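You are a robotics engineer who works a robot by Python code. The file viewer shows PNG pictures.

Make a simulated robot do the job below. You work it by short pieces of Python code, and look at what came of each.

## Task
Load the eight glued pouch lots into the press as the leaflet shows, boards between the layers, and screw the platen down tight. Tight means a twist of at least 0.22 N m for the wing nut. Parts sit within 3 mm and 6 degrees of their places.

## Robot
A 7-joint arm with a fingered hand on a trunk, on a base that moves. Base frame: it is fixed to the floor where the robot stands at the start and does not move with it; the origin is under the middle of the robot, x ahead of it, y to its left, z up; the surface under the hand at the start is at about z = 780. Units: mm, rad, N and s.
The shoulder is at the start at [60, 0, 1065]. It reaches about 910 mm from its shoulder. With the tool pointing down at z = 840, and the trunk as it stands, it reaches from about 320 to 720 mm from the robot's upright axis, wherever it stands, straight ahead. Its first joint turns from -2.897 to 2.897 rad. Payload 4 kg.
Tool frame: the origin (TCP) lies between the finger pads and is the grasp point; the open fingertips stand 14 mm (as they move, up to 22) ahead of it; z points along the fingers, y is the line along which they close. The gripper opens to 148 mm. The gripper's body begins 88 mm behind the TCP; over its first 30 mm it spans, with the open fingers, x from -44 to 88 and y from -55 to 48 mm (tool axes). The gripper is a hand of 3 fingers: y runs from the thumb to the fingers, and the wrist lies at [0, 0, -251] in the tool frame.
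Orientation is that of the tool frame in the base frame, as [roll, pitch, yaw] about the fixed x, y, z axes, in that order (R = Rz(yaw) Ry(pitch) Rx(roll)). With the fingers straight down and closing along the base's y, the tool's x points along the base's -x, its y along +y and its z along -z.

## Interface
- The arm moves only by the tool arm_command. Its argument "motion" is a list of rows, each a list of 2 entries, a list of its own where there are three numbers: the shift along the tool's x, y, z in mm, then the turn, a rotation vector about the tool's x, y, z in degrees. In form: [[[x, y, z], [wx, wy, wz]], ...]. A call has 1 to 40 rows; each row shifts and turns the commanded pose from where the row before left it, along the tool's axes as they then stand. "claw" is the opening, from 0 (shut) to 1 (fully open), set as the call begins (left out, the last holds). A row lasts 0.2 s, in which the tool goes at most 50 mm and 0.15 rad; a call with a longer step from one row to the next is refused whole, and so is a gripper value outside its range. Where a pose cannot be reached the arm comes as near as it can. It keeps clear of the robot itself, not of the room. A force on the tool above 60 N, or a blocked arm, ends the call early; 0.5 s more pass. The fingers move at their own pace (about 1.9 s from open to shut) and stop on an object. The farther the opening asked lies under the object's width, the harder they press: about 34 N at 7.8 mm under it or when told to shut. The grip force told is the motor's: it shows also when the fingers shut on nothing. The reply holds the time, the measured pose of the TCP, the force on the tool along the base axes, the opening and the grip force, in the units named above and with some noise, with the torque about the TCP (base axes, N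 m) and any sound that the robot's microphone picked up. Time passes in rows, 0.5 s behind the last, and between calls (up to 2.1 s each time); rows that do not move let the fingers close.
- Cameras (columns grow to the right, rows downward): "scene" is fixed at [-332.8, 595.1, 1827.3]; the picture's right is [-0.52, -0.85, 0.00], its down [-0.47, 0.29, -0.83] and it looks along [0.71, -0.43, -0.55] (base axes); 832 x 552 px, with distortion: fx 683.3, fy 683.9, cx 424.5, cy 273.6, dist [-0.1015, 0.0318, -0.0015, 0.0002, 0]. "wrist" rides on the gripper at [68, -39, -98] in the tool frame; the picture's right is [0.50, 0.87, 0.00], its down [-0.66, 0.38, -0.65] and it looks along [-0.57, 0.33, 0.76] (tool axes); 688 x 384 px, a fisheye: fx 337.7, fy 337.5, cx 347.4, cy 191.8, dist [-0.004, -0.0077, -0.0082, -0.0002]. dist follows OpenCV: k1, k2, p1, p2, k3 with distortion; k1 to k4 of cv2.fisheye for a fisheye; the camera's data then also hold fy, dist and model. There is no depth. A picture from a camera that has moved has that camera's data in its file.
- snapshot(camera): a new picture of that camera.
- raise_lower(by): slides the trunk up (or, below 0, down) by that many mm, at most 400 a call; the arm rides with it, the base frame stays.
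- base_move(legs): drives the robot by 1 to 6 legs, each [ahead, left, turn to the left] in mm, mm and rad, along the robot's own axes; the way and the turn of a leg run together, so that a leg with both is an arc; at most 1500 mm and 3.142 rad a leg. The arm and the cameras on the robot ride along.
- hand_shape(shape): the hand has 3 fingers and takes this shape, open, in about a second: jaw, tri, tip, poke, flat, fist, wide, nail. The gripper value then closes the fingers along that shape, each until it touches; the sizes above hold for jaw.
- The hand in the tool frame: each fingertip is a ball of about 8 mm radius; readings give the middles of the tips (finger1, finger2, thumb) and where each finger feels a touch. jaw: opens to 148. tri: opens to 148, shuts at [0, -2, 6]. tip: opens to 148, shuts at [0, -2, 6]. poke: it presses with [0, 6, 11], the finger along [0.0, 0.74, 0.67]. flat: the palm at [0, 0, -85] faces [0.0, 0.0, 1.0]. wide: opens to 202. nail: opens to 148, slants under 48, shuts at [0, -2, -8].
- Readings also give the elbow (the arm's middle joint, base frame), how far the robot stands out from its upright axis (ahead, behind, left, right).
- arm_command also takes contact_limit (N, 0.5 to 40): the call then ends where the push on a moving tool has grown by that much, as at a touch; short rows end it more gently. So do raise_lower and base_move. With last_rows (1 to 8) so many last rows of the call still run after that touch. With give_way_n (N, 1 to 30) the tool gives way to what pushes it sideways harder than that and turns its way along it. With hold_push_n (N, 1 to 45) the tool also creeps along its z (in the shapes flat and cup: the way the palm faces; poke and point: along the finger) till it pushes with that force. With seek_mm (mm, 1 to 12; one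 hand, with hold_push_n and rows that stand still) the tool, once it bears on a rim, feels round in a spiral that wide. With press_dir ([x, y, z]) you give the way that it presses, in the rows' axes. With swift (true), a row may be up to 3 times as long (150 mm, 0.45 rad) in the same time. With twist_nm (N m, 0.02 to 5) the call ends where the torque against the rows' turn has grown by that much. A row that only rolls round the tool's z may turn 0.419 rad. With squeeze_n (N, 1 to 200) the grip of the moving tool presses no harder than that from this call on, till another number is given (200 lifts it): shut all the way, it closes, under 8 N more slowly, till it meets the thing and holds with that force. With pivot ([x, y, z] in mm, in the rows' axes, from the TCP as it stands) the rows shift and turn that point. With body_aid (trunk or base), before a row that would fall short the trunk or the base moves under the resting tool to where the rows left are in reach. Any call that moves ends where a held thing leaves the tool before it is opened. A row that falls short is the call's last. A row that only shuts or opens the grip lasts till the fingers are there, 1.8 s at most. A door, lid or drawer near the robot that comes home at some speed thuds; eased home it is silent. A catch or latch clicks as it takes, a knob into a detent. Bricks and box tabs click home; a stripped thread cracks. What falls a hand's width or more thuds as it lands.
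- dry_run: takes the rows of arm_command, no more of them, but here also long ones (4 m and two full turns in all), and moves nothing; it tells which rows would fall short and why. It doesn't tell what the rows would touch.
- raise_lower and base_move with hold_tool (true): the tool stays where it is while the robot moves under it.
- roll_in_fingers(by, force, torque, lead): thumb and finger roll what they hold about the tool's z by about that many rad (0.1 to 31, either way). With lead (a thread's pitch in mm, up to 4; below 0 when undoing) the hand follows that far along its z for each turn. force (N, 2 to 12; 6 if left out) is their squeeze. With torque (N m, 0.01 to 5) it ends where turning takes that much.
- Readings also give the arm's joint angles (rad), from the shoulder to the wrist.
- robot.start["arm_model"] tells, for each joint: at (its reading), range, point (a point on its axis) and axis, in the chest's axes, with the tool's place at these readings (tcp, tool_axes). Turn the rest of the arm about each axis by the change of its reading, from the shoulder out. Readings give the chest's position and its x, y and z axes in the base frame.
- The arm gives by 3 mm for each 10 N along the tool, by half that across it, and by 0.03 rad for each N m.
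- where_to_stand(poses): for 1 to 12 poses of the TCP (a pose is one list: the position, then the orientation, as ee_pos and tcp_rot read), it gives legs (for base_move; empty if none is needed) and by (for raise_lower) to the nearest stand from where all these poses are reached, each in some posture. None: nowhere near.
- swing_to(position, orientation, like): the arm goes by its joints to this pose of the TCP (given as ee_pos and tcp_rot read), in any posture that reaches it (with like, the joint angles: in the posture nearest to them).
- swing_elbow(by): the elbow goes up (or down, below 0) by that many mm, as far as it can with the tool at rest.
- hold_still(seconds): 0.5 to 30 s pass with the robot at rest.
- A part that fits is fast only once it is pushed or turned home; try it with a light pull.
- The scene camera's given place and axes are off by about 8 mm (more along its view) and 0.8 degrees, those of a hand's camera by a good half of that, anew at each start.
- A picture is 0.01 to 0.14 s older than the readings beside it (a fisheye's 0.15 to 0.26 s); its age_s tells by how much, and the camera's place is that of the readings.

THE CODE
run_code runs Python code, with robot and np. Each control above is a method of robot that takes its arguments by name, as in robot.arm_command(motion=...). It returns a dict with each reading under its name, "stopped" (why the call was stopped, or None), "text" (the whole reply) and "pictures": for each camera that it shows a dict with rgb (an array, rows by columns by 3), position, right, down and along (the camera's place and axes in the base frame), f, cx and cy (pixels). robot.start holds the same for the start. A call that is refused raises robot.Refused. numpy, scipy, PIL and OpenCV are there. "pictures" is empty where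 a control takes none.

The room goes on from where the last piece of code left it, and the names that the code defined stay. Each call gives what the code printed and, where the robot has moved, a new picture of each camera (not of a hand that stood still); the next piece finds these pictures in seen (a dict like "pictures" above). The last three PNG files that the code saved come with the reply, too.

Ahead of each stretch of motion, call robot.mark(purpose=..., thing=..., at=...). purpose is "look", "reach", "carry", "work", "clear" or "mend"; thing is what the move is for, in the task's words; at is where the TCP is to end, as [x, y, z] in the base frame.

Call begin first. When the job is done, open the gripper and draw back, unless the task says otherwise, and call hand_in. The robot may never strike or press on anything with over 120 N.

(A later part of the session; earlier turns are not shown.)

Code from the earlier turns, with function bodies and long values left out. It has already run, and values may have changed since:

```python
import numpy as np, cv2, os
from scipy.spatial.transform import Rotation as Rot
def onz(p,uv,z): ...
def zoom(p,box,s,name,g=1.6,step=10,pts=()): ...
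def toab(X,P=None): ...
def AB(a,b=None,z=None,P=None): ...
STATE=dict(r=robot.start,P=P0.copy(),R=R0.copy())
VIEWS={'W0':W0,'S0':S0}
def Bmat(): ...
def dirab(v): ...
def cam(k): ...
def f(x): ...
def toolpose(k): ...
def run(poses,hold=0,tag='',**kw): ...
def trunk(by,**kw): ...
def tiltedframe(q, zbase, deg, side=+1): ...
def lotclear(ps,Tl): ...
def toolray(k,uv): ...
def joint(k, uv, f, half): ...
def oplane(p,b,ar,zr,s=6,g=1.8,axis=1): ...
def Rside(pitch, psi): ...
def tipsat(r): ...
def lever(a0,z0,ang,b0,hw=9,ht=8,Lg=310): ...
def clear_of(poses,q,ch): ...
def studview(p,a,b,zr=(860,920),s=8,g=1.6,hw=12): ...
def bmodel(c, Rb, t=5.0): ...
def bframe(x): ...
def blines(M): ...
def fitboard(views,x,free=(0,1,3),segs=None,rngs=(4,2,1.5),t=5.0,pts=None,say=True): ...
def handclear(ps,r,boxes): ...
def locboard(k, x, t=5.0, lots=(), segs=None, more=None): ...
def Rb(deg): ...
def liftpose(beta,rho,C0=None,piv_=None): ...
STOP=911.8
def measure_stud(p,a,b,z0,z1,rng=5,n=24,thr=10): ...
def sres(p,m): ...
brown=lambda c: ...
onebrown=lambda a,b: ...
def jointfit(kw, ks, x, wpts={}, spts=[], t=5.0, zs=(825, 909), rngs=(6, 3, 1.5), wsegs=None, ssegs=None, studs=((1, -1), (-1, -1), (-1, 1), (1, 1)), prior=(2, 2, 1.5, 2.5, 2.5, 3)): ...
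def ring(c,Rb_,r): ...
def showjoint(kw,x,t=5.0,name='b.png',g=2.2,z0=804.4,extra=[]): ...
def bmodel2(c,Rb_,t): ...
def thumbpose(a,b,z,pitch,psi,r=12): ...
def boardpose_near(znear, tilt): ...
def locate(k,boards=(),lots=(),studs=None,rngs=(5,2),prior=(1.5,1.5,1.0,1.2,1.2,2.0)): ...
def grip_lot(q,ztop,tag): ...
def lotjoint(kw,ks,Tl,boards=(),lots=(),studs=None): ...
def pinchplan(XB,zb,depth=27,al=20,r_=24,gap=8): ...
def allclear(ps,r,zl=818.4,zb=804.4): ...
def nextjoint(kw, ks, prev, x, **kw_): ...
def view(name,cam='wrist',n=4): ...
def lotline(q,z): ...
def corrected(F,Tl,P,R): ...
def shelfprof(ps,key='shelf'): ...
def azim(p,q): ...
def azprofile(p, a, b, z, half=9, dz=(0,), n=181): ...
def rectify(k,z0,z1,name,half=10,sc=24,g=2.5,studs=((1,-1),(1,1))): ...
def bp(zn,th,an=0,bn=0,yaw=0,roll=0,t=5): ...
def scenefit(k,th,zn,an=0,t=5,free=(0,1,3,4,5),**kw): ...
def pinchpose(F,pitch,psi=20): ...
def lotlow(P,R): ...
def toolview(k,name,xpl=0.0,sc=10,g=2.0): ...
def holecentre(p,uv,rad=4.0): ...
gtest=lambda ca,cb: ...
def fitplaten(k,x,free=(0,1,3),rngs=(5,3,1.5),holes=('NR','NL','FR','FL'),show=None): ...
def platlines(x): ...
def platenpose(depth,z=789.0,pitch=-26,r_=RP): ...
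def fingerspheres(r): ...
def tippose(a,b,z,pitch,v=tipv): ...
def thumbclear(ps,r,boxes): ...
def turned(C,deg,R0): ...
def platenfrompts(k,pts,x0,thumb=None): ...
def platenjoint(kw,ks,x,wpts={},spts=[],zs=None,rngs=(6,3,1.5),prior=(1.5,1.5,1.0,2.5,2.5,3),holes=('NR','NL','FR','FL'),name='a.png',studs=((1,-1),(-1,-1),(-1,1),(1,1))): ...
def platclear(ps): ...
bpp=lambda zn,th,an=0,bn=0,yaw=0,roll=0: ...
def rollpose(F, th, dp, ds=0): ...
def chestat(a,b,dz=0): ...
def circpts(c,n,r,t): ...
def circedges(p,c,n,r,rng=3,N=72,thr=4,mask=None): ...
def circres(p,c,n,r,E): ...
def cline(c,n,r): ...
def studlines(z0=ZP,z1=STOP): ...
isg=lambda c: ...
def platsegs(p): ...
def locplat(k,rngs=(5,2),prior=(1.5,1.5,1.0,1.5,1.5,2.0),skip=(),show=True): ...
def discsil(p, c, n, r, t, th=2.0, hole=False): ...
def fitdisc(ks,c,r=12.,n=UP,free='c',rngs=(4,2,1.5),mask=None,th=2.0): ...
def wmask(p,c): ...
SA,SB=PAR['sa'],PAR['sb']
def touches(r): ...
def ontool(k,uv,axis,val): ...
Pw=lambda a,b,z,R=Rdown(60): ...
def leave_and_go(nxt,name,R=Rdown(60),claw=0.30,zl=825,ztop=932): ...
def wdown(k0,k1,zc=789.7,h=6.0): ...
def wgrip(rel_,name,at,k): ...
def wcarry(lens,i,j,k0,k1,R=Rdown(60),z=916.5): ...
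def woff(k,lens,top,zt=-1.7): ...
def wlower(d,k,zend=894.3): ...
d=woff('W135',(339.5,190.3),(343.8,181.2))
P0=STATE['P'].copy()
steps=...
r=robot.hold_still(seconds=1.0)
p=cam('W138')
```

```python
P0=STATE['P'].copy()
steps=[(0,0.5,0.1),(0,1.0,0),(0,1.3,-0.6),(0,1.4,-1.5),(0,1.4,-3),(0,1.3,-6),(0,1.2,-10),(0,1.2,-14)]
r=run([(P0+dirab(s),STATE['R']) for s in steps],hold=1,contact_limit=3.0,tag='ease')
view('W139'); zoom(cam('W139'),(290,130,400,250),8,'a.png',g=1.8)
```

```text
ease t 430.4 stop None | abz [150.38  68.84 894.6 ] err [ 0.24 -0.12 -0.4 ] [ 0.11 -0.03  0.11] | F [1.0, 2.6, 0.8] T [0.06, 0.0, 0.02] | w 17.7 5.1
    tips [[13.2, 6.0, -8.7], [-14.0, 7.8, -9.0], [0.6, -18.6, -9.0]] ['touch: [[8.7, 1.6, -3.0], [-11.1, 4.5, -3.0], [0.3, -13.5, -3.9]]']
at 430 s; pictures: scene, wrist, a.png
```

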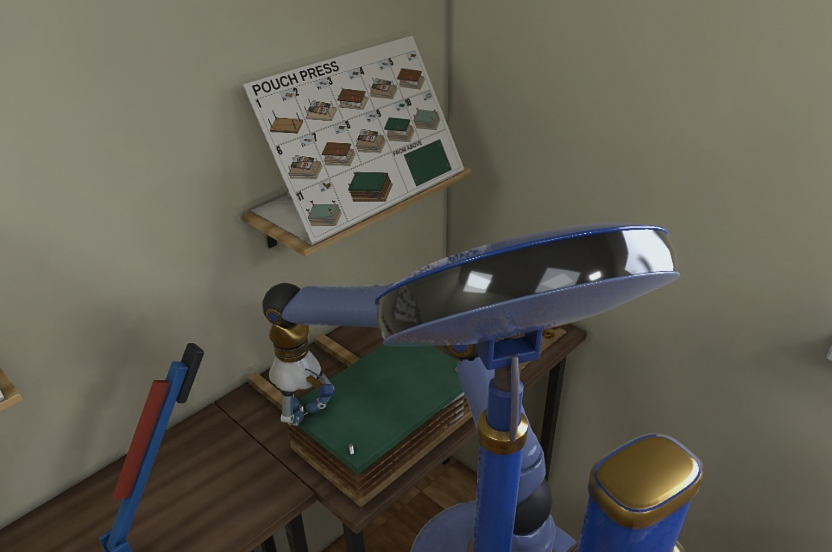

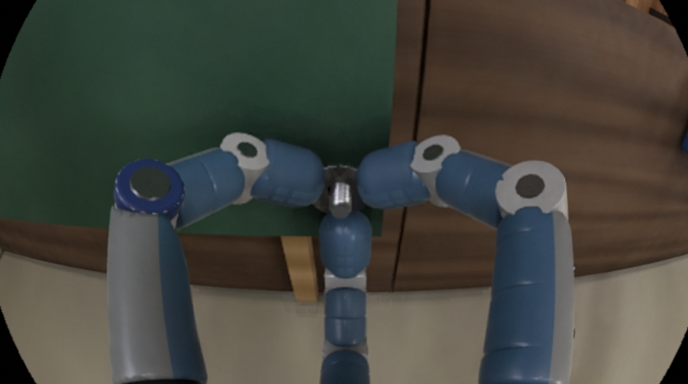

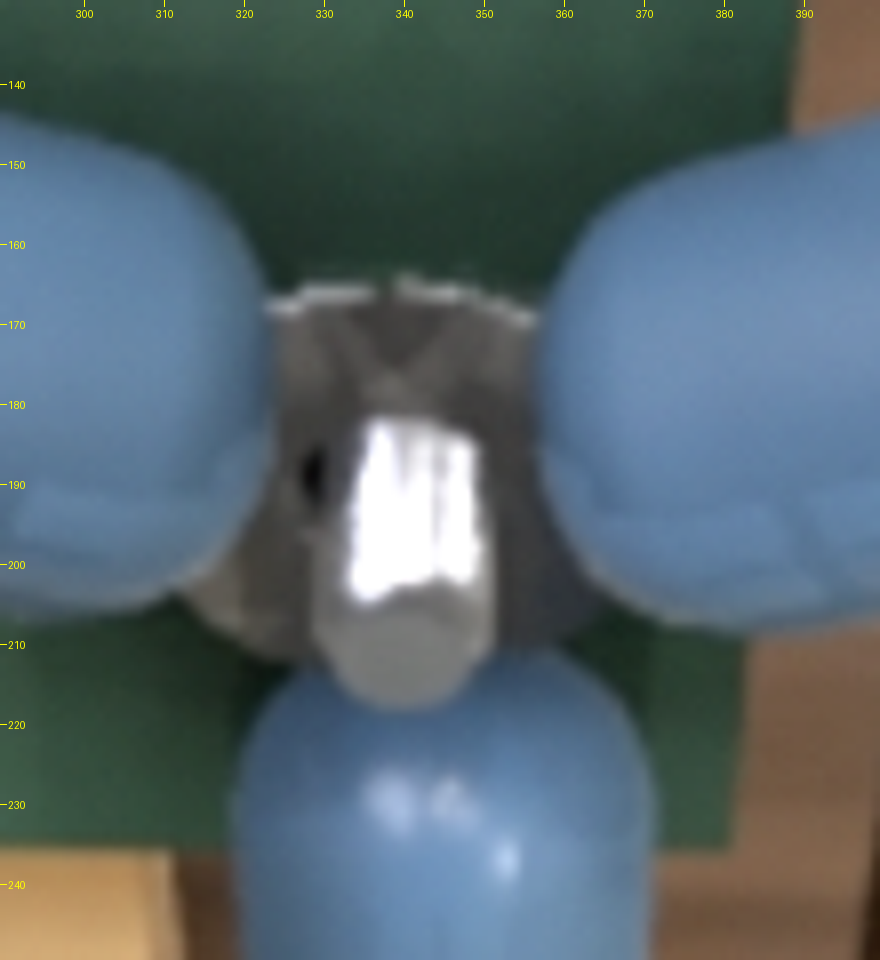

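```python
r=leave_and_go((-305.8,-68),'third washer')
view('W140'); view('S140','scene')
rel_=wdown('W140','W141')
zoom(cam('S140'),(280,345,490,470),6,'b.png',g=1.5)
```

```text
open t 432.6 stop None | abz [151.42  69.96 909.8 ] err [1.04 1.18 0.8 ] [0. 0. 0.] | F [0.5, -1.0, -0.4] T [-0.02, 0.03, 0.0] | w 42.6 0.0
    tips [[25.5, 15.0, -8.9], [-26.1, 14.7, -8.1], [-0.5, -30.6, -7.4]] []
to third washer t 437.3 stop None | abz [-308.42  -66.94  826.4 ] err [ 1.72 -2.25  1.4 ] [0.02 0.23 0.26] | F [0.7, -1.0, 0.3] T [0.0, -0.02, 0.03] | w 42.5 0.0
    tips [[25.5, 15.0, -8.9], [-26.1, 14.7, -8.1], [-0.5, -30.6, -7.4]] ['mean force: [0.15, 0.14, -0.6]']
disc [-306.49  -62.28  793.47] r 12.0 tilt [0. 0.] res 0.26 88
rel [  2.98   4.24 -31.67] tgt [-302.32  -69.76  789.7 ]
down t 439.6 stop None | abz [-304.23  -69.    790.9 ] err [ 1.24 -1.63  1.2 ] [0.02 0.23 0.26] | F [-0.9, 0.1, -0.1] T [0.03, 0.0, 0.0] | w 42.5 0.1
    tips [[25.5, 15.0, -8.9], [-26.1, 14.7, -8.1], [-0.5, -30.6, -7.4]] ['mean force: [0.08, -0.17, -0.08]']
disc [-305.39  -61.41  792.34] r 12.0 tilt [0. 0.] res 0.19 82
rel [-1.33  7.5   2.21] [-304.06  -68.91  790.14]
at 440 s; pictures: scene, wrist, a.png, b.png
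```

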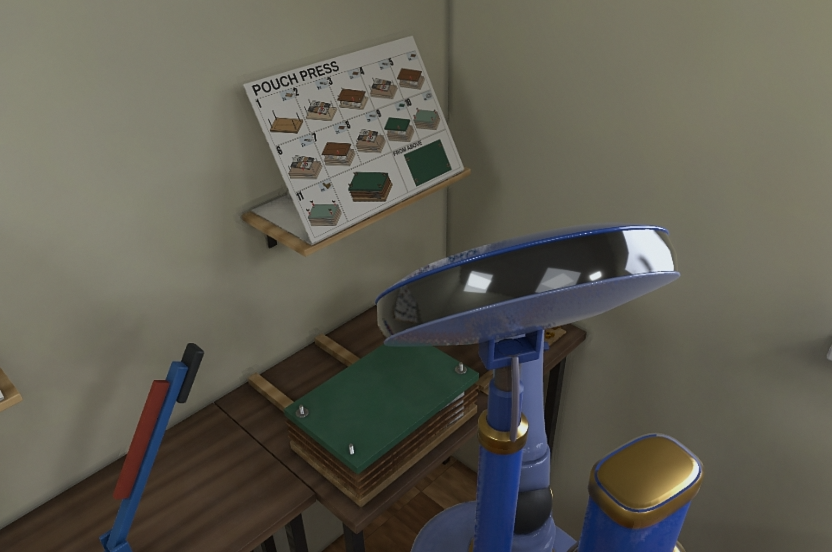

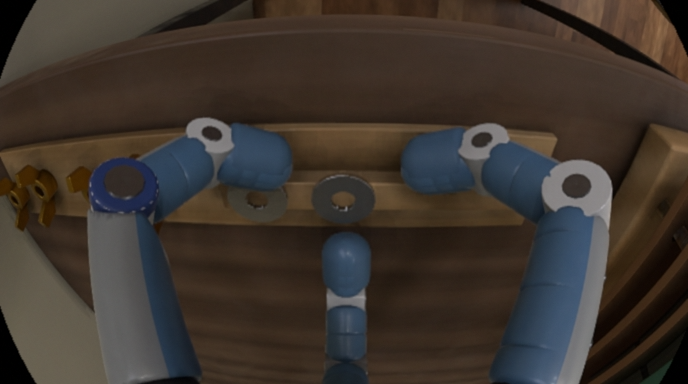

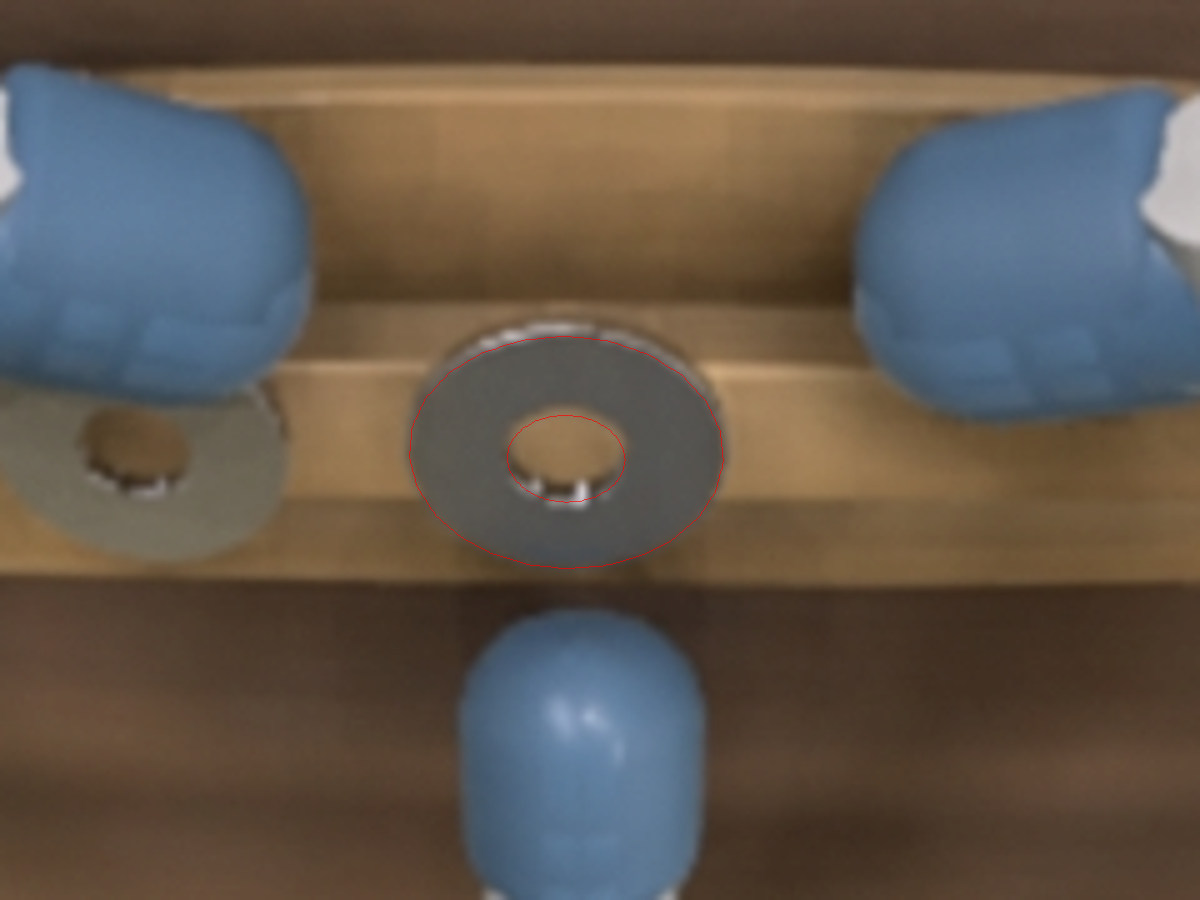

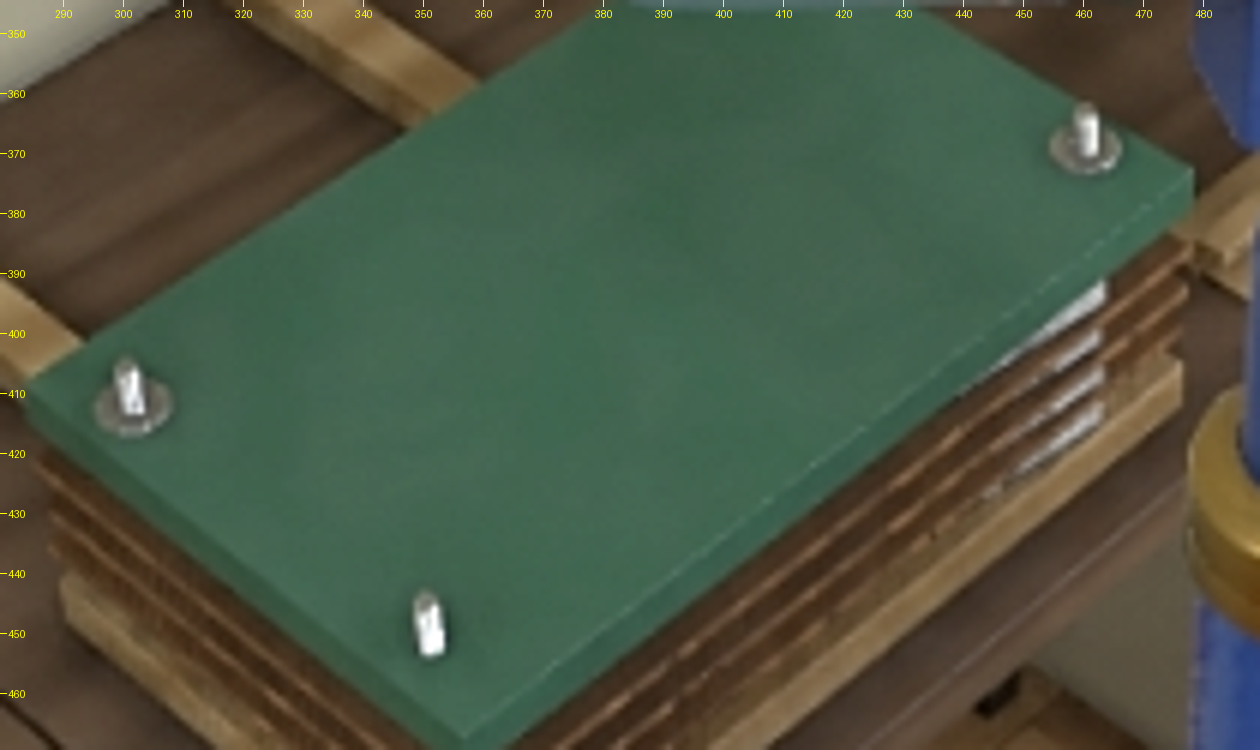

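```python
r=wgrip(np.array([-1.3,6.8,3.0]),'third washer',AB(SA,-SB,896),'W142')
```

```text
[-0.78 -3.   -1.5 ]
close t 441.6 stop None | abz [-304.05  -70.4   789.2 ] err [ 2.53 -0.28  1.  ] [0.02 0.23 0.26] | F [2.0, 1.4, 2.7] T [-0.01, 0.03, -0.02] | w 18.9 4.9
    tips [[12.7, 7.0, -9.9], [-15.1, 8.6, -8.5], [-0.3, -16.3, -9.5]] ['mean force: [0.82, 0.05, 0.77]', 'touch: [[6.9, 4.9, -3.3], [-10.6, 6.4, -3.0], [-0.4, -11.5, -3.9]]']
lift t 443.8 stop None | abz [-304.85  -70.1   818.1 ] err [ 3.03 -0.98 -0.1 ] [0.02 0.23 0.26] | F [-0.4, 0.0, -0.1] T [-0.03, 0.0, 0.03] | w 15.4 3.2
    tips [[12.0, 8.1, -9.3], [-13.5, 7.1, -7.1], [0.3, -16.6, -7.5]] ['touch: [[8.0, 3.6, -1.7], [-12.8, 6.5, -2.0], [-1.2, -12.1, -1.5]]']
at 444 s; pictures: scene, wrist, a.png
```

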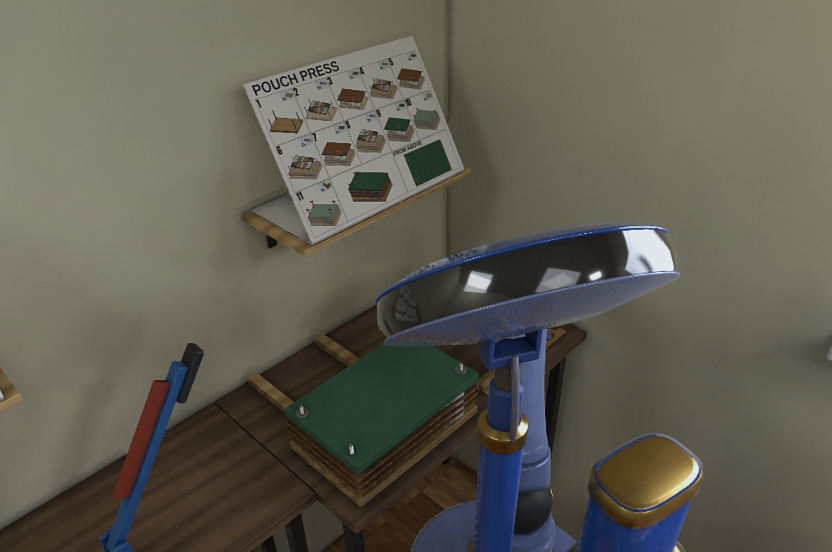

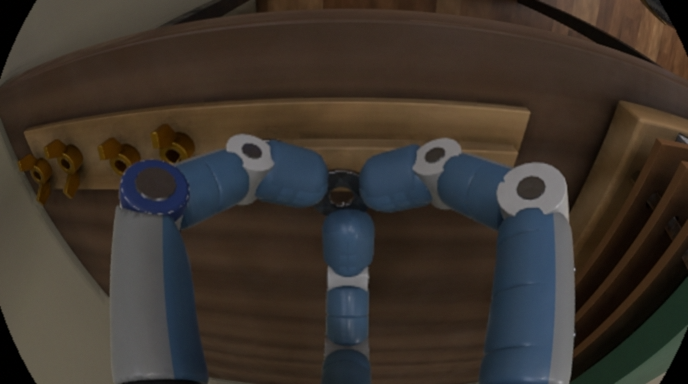

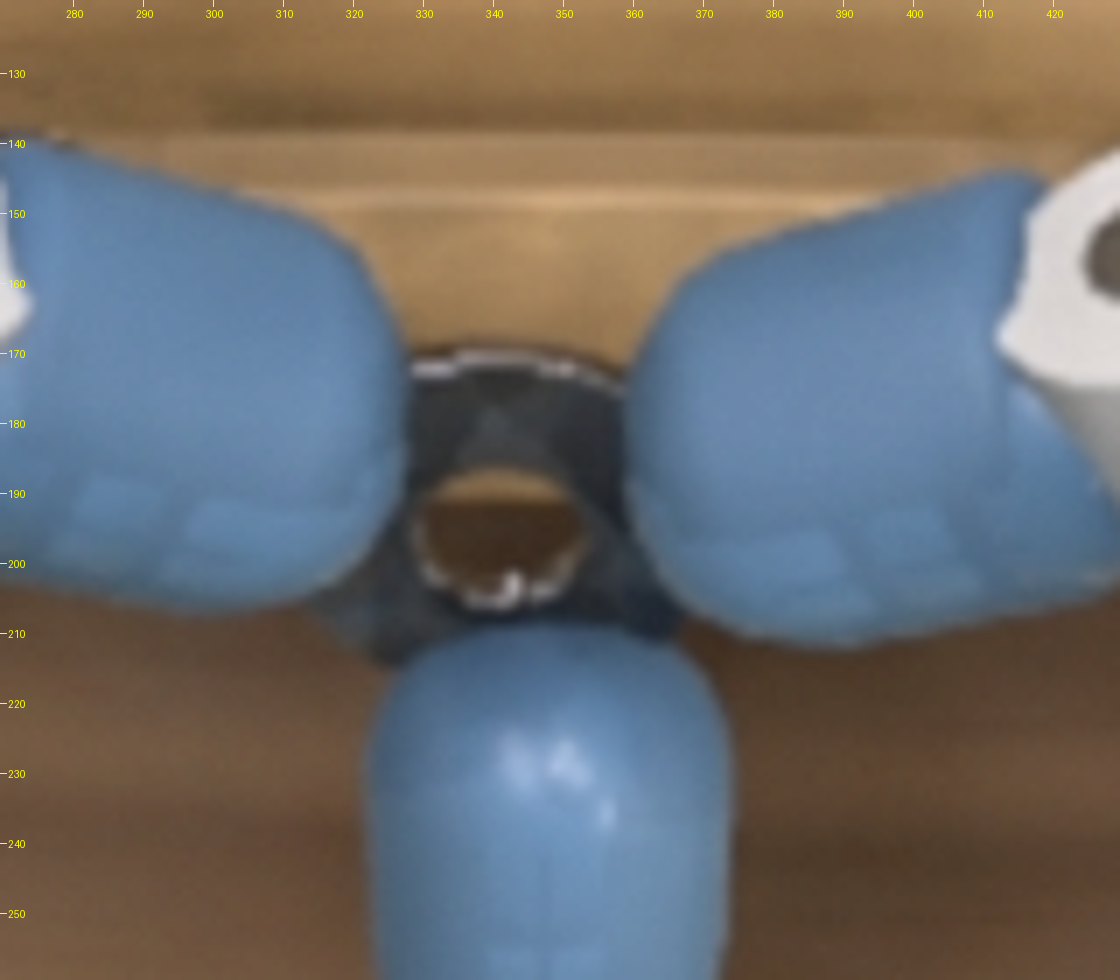

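```python
STATE['P']=STATE['P']+[2.4,-1.9,0.7]
r=wcarry((341,194.8),1,-1,'W142','W143')
```

```text
wt [-5.1   0.65 -1.5 ]
ik err 0.1 limit gap 0.57 {} q [-0.1  -0.22  0.53  1.99  0.11  1.34 -0.71] elbow [  38. -378. 1205.]
over t 448.5 stop None | abz [151.46 -77.77 915.8 ] err [-3.69  1.81 -0.7 ] [0.02 0.23 0.26] | F [0.1, -0.4, 0.6] T [0.03, 0.01, 0.0] | w 14.1 3.6
    tips [[11.9, 5.7, -7.8], [-12.9, 6.9, -8.0], [0.3, -16.6, -7.5]] ['mean force: [-0.12, -0.28, -0.46]', 'touch: [[7.1, 4.6, -0.5], [-11.9, 6.2, -1.9], [0.3, -10.7, -1.9]]']
at 449 s; pictures: scene, wrist, a.png
```

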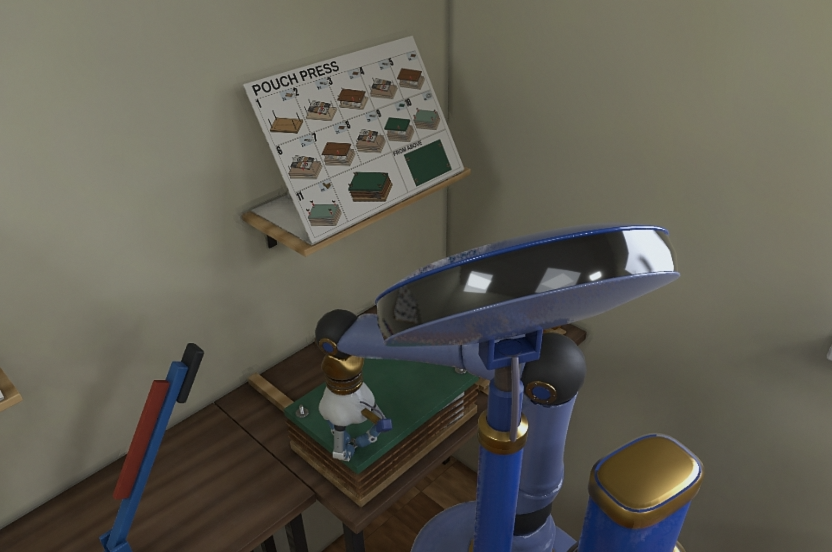

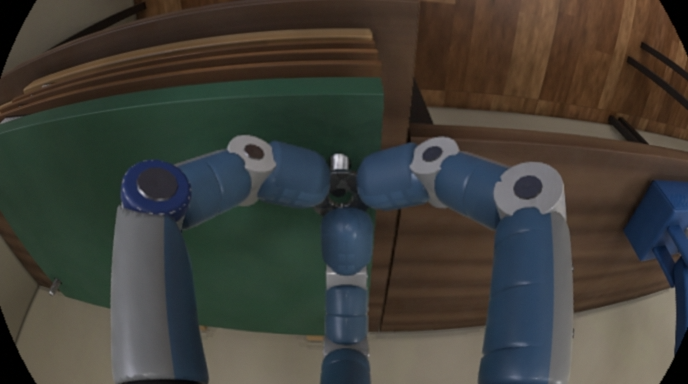

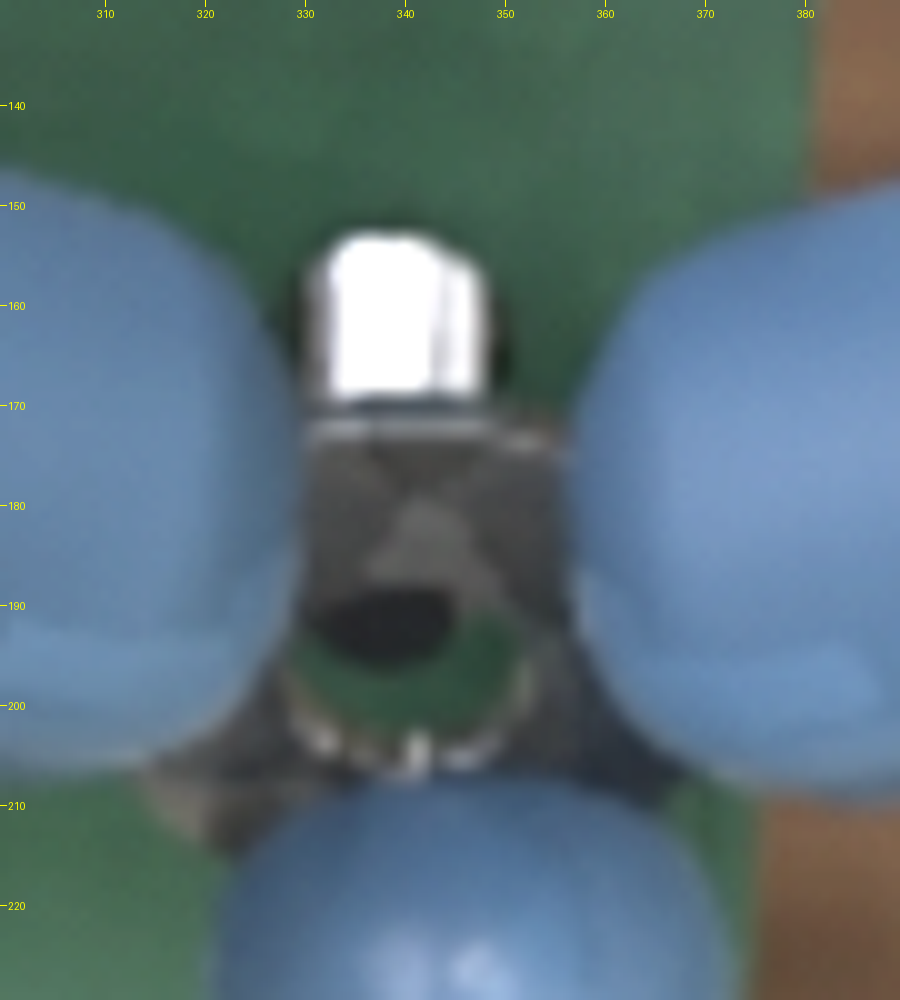

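```python
d=woff('W143',(340.2,195.8),(338,190.8),zt=-1.5)
r=wlower(d,'W144')
```

```text
tool [151.71 -77.65 915.4 ] z used 915.5991900312517 stud-washer [-1.06  2.04 -5.28]
down t 450.9 stop None | abz [149.61 -74.44 893.6 ] err [-2.24  1.39 -0.7 ] [0.02 0.23 0.26] | F [0.1, 0.2, 0.1] T [-0.05, 0.0, -0.01] | w 14.1 3.3
    tips [[11.9, 5.7, -7.8], [-12.9, 6.9, -8.0], [0.3, -16.6, -7.5]] ['touch: [[6.7, 5.6, -2.1], [-10.9, 9.0, -2.3], [0.8, -11.1, -2.7]]']
at 451 s; pictures: scene, wrist, a.png
```

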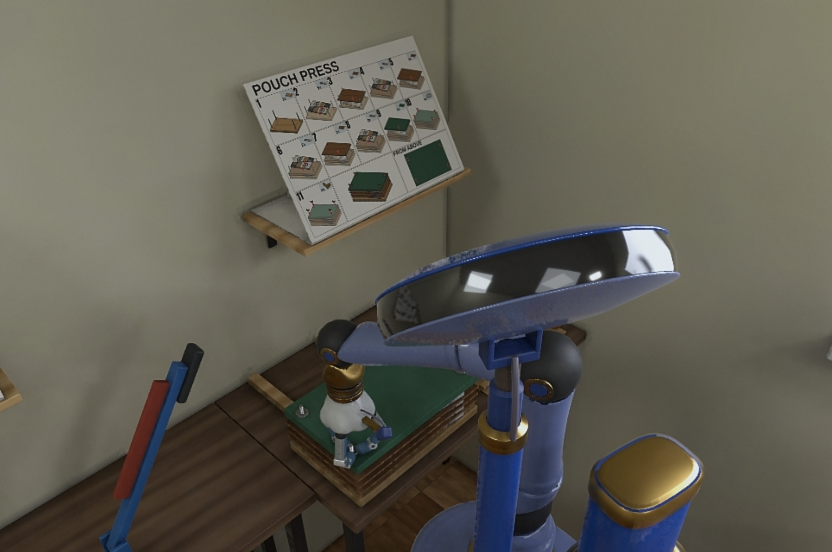

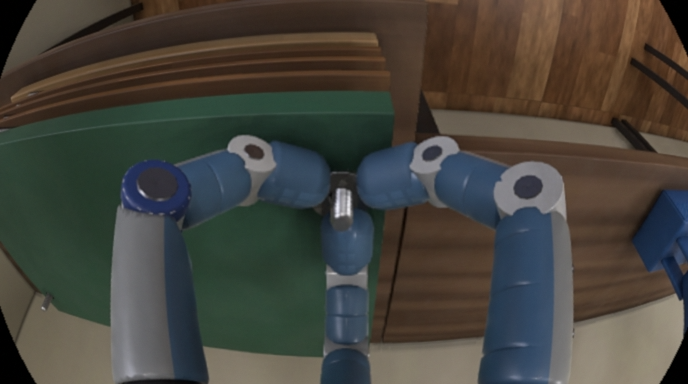

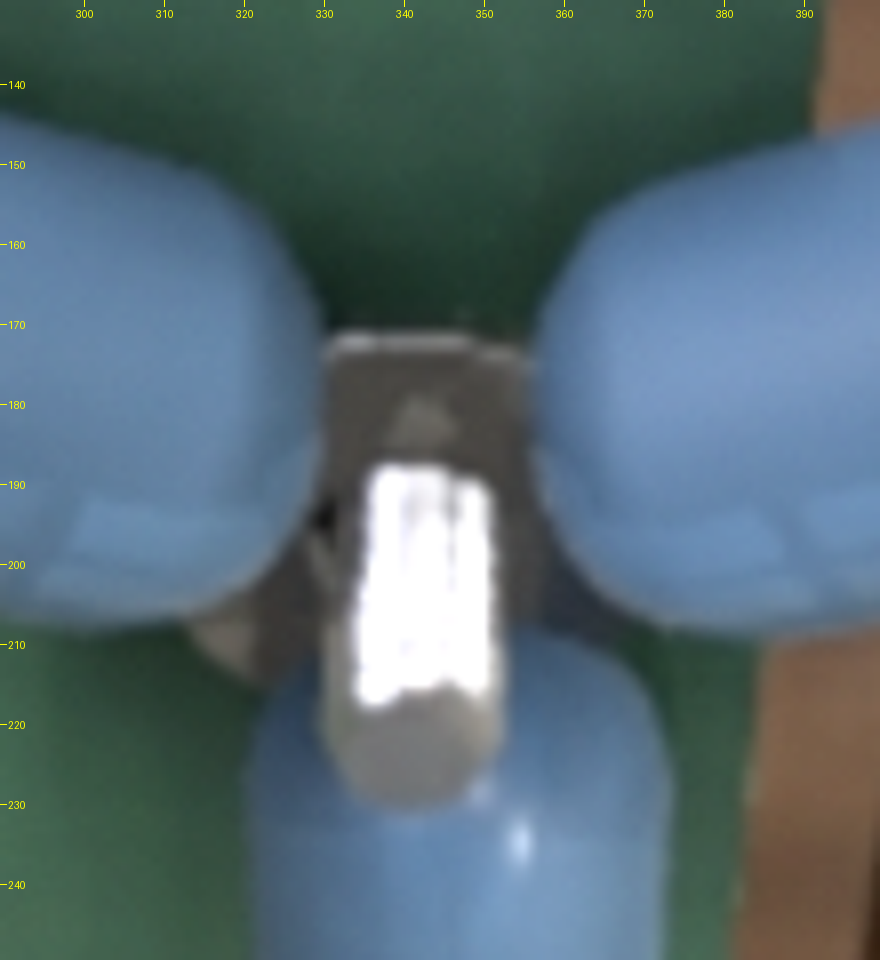

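```python
STATE['R']=Rot.from_rotvec(np.radians([0,0.2,0.5])).as_matrix()@STATE['R']; STATE['P']=STATE['P']+[-2.0,0.6,-0.3]
r=leave_and_go((-338.5,-68),'fourth washer')
view('W145'); view('S145','scene')
rel_=wdown('W145','W146')
zoom(cam('W145'),(20,110,200,230),8,'b.png',g=1.8)
```

```text
open t 453.4 stop None | abz [148.79 -75.6  906.6 ] err [-1.14 -0.31 -1.4 ] [ 0.02  0.03 -0.24] | F [0.4, -0.1, 0.6] T [0.04, -0.04, 0.04] | w 47.0 0.1
    tips [[25.2, 14.0, -8.0], [-26.1, 14.9, -8.4], [0.7, -30.0, -7.7]] []
to fourth washer t 458.1 stop None | abz [-338.89  -71.21  824.2 ] err [-2.99 -1.23 -0.8 ] [ 0.02 -0.3  -0.09] | F [0.1, -0.5, -0.6] T [-0.03, 0.02, -0.02] | w 47.0 0.0
    tips [[25.2, 14.0, -8.0], [-26.1, 14.9, -8.4], [0.7, -30.0, -7.7]] ['mean force: [0.06, -0.03, -0.09]']
disc [-338.89  -62.99  793.98] r 12.0 tilt [0. 0.] res 0.33 85
rel [  0.42   8.94 -29.98] tgt [-337.58  -65.06  789.7 ]
down t 460.3 stop None | abz [-337.68  -68.07  788.2 ] err [-2.88 -0.89 -1.5 ] [ 0.02 -0.3  -0.09] | F [0.6, 0.2, 0.2] T [0.0, 0.01, 0.01] | w 47.0 0.1
    tips [[25.2, 14.0, -8.0], [-26.1, 14.9, -8.4], [0.7, -30.0, -7.7]] ['mean force: [-0.01, 0.17, -0.14]']
disc [-338.18  -60.26  792.39] r 12.0 tilt [0. 0.] res 0.32 84
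rel [0.09 7.65 3.92] [-338.26  -67.91  788.47]
at 460 s; pictures: scene, wrist, a.png, b.png
```

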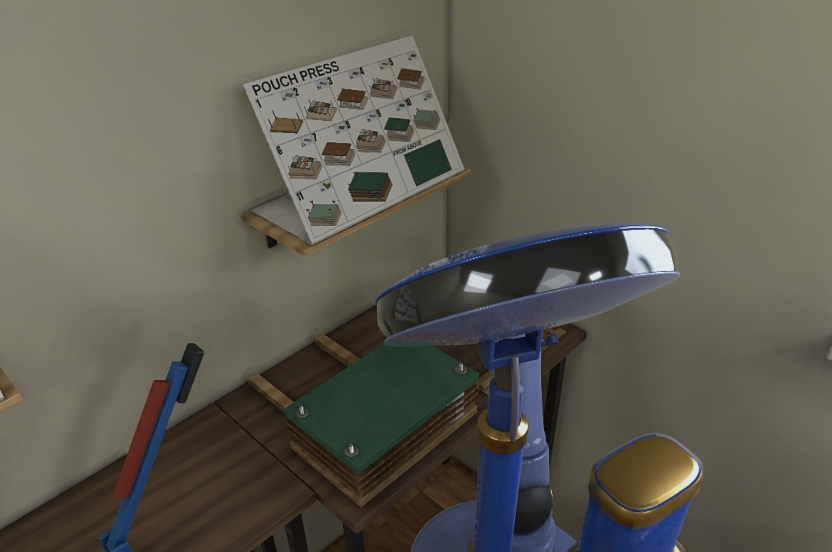

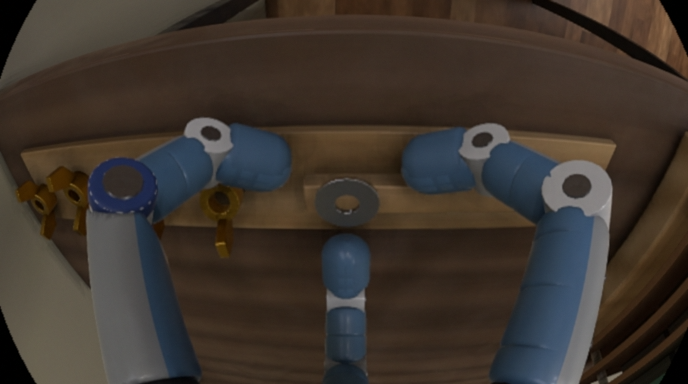

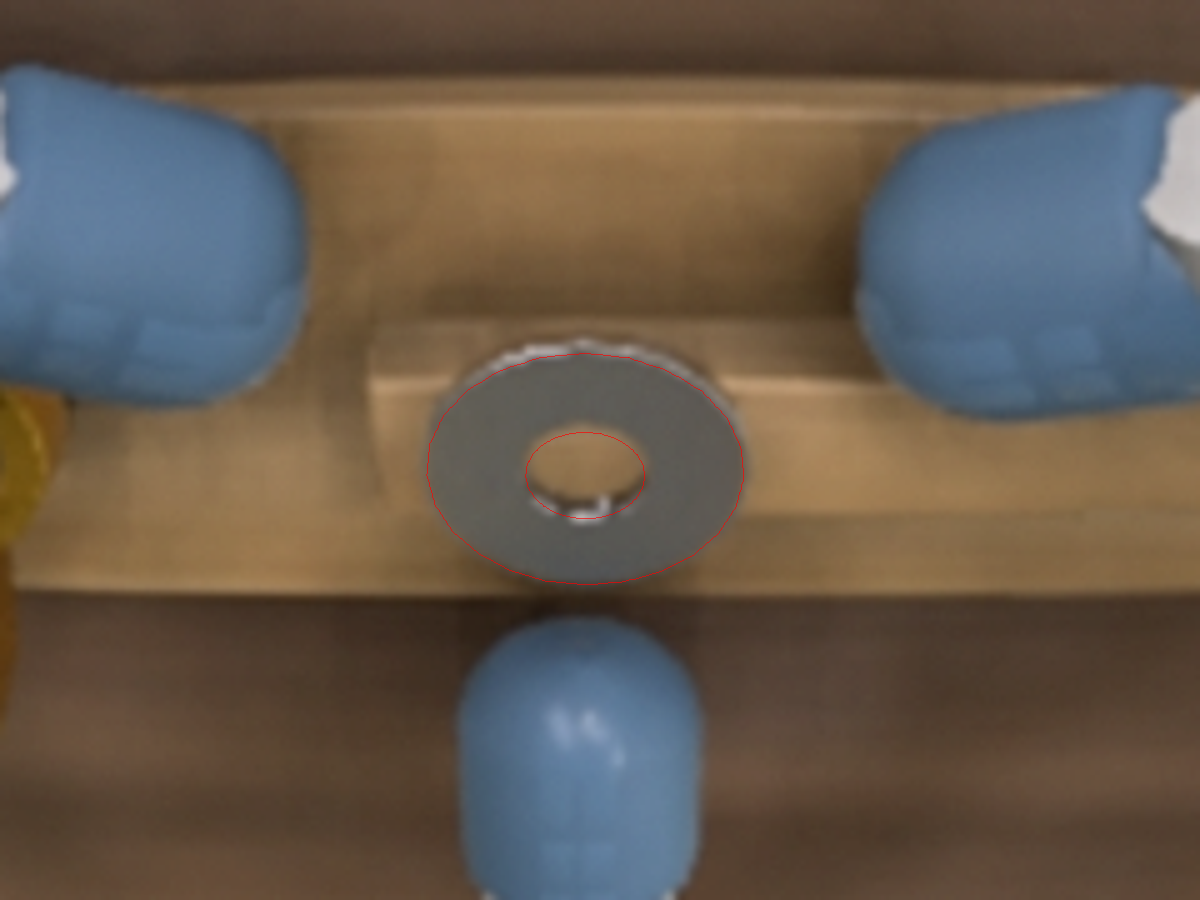

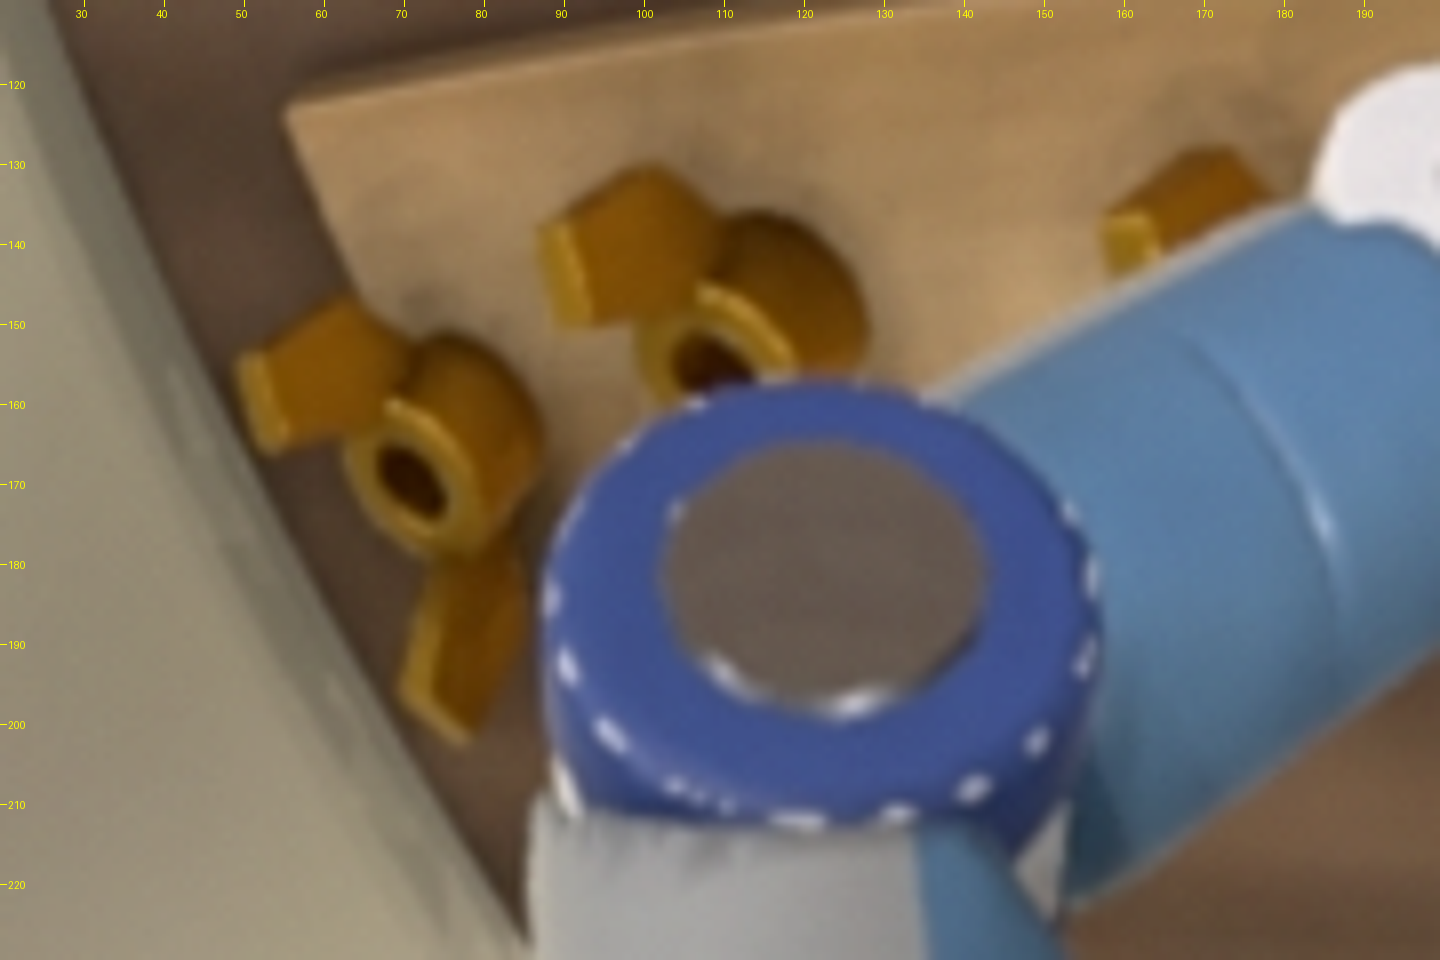

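```python
p=cam('W146'); zoom(p,(160,130,300,270),8,'a.png',g=2.0)
print(toab(onz(cam('W117'),(180.3,64.3),794)[0]), toab(onz(cam('W142'),(172,156),794)[0]), toab(onz(p,(219,203),794)[0]))
zoom(cam('W142'),(10,110,210,215),7,'b.png',g=2.0)
```

```text
[-384.97  -71.15  794.  ] [-389.13  -66.78  794.  ] [-388.09  -62.31  794.  ]
at 460 s; pictures: a.png, b.png
```

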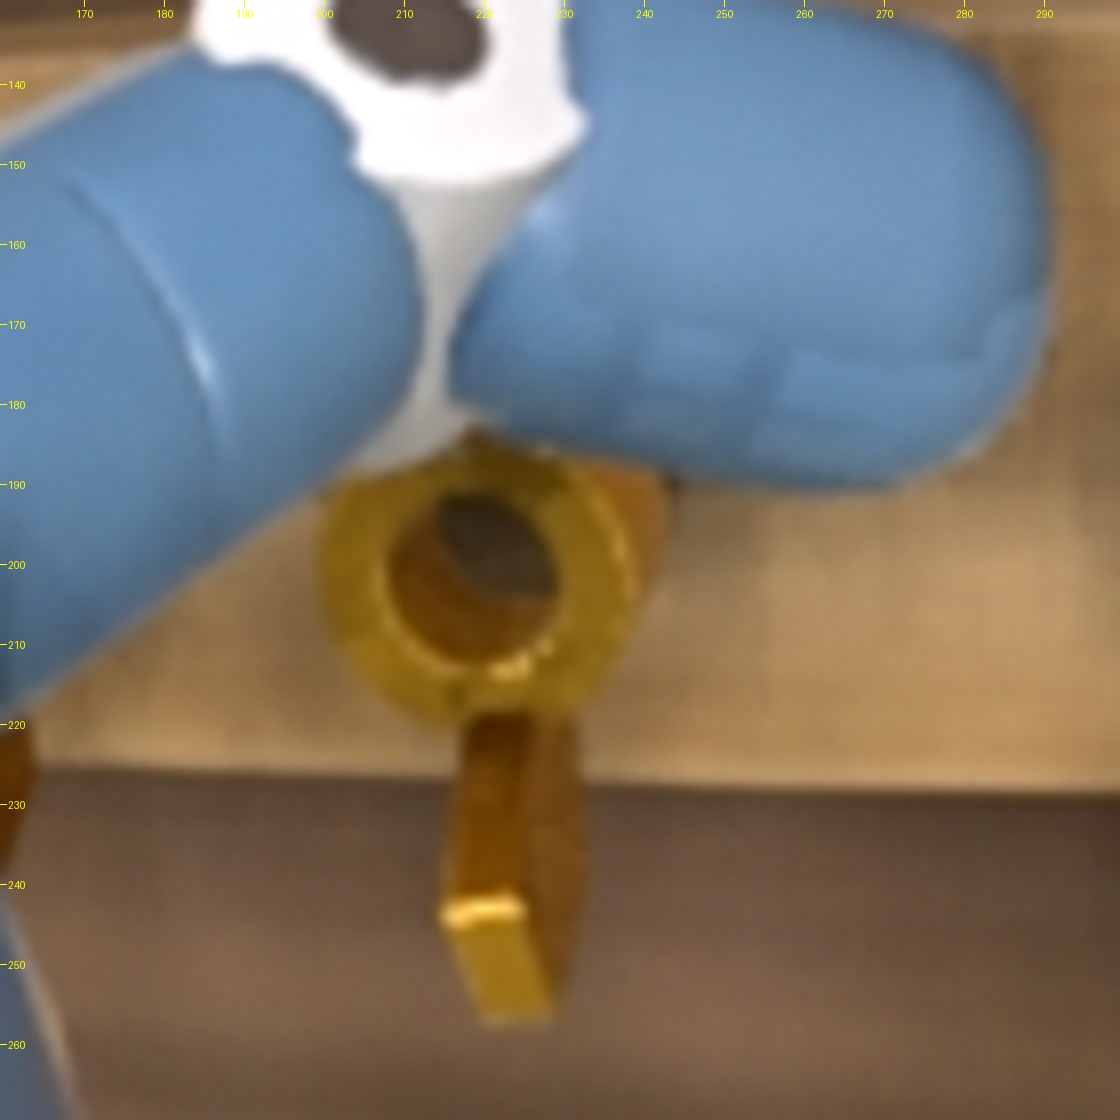

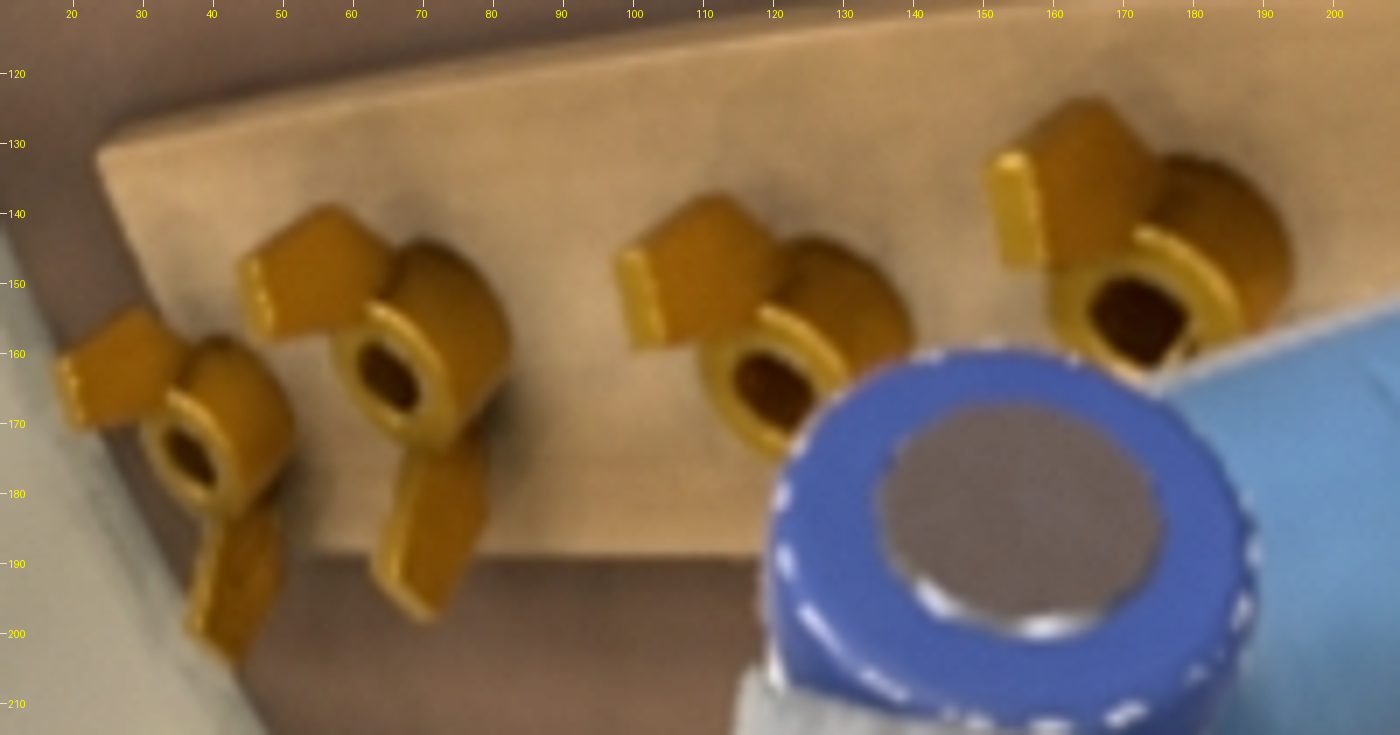

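```python
r=wgrip(np.array([0.1,6.7,5.1]),'fourth washer',AB(-SA,SB,896),'W147')
zoom(cam('W147'),(60,110,300,240),6,'b.png',g=2.0)
```

```text
[ 0.06 -3.1   0.5 ]
close t 462.3 stop None | abz [-338.53  -69.86  789.4 ] err [-1.37 -1.43 -0.8 ] [ 0.02 -0.3  -0.09] | F [0.3, 0.0, 1.1] T [-0.02, 0.01, 0.05] | w 19.6 5.2
    tips [[13.1, 7.4, -7.5], [-14.9, 8.6, -9.0], [-0.2, -16.6, -8.6]] ['mean force: [0.22, 0.16, 0.56]', 'touch: [[8.4, 5.5, -2.8], [-11.3, 5.2, -2.7], [1.1, -11.9, -5.3]]']
lift t 464.5 stop None | abz [-336.87  -71.38  820.8 ] err [-3.27 -0.23  0.6 ] [ 0.02 -0.3  -0.09] | F [0.6, 0.4, 0.9] T [0.0, 0.02, -0.02] | w 17.9 5.5
    tips [[12.5, 8.7, -9.0], [-14.9, 8.6, -9.0], [-0.2, -16.6, -8.6]] ['touch: [[7.9, 5.2, -3.2], [-12.3, 4.5, -3.1], [-2.8, -12.2, -3.9]]']
at 464 s; pictures: scene, wrist, a.png, b.png
```

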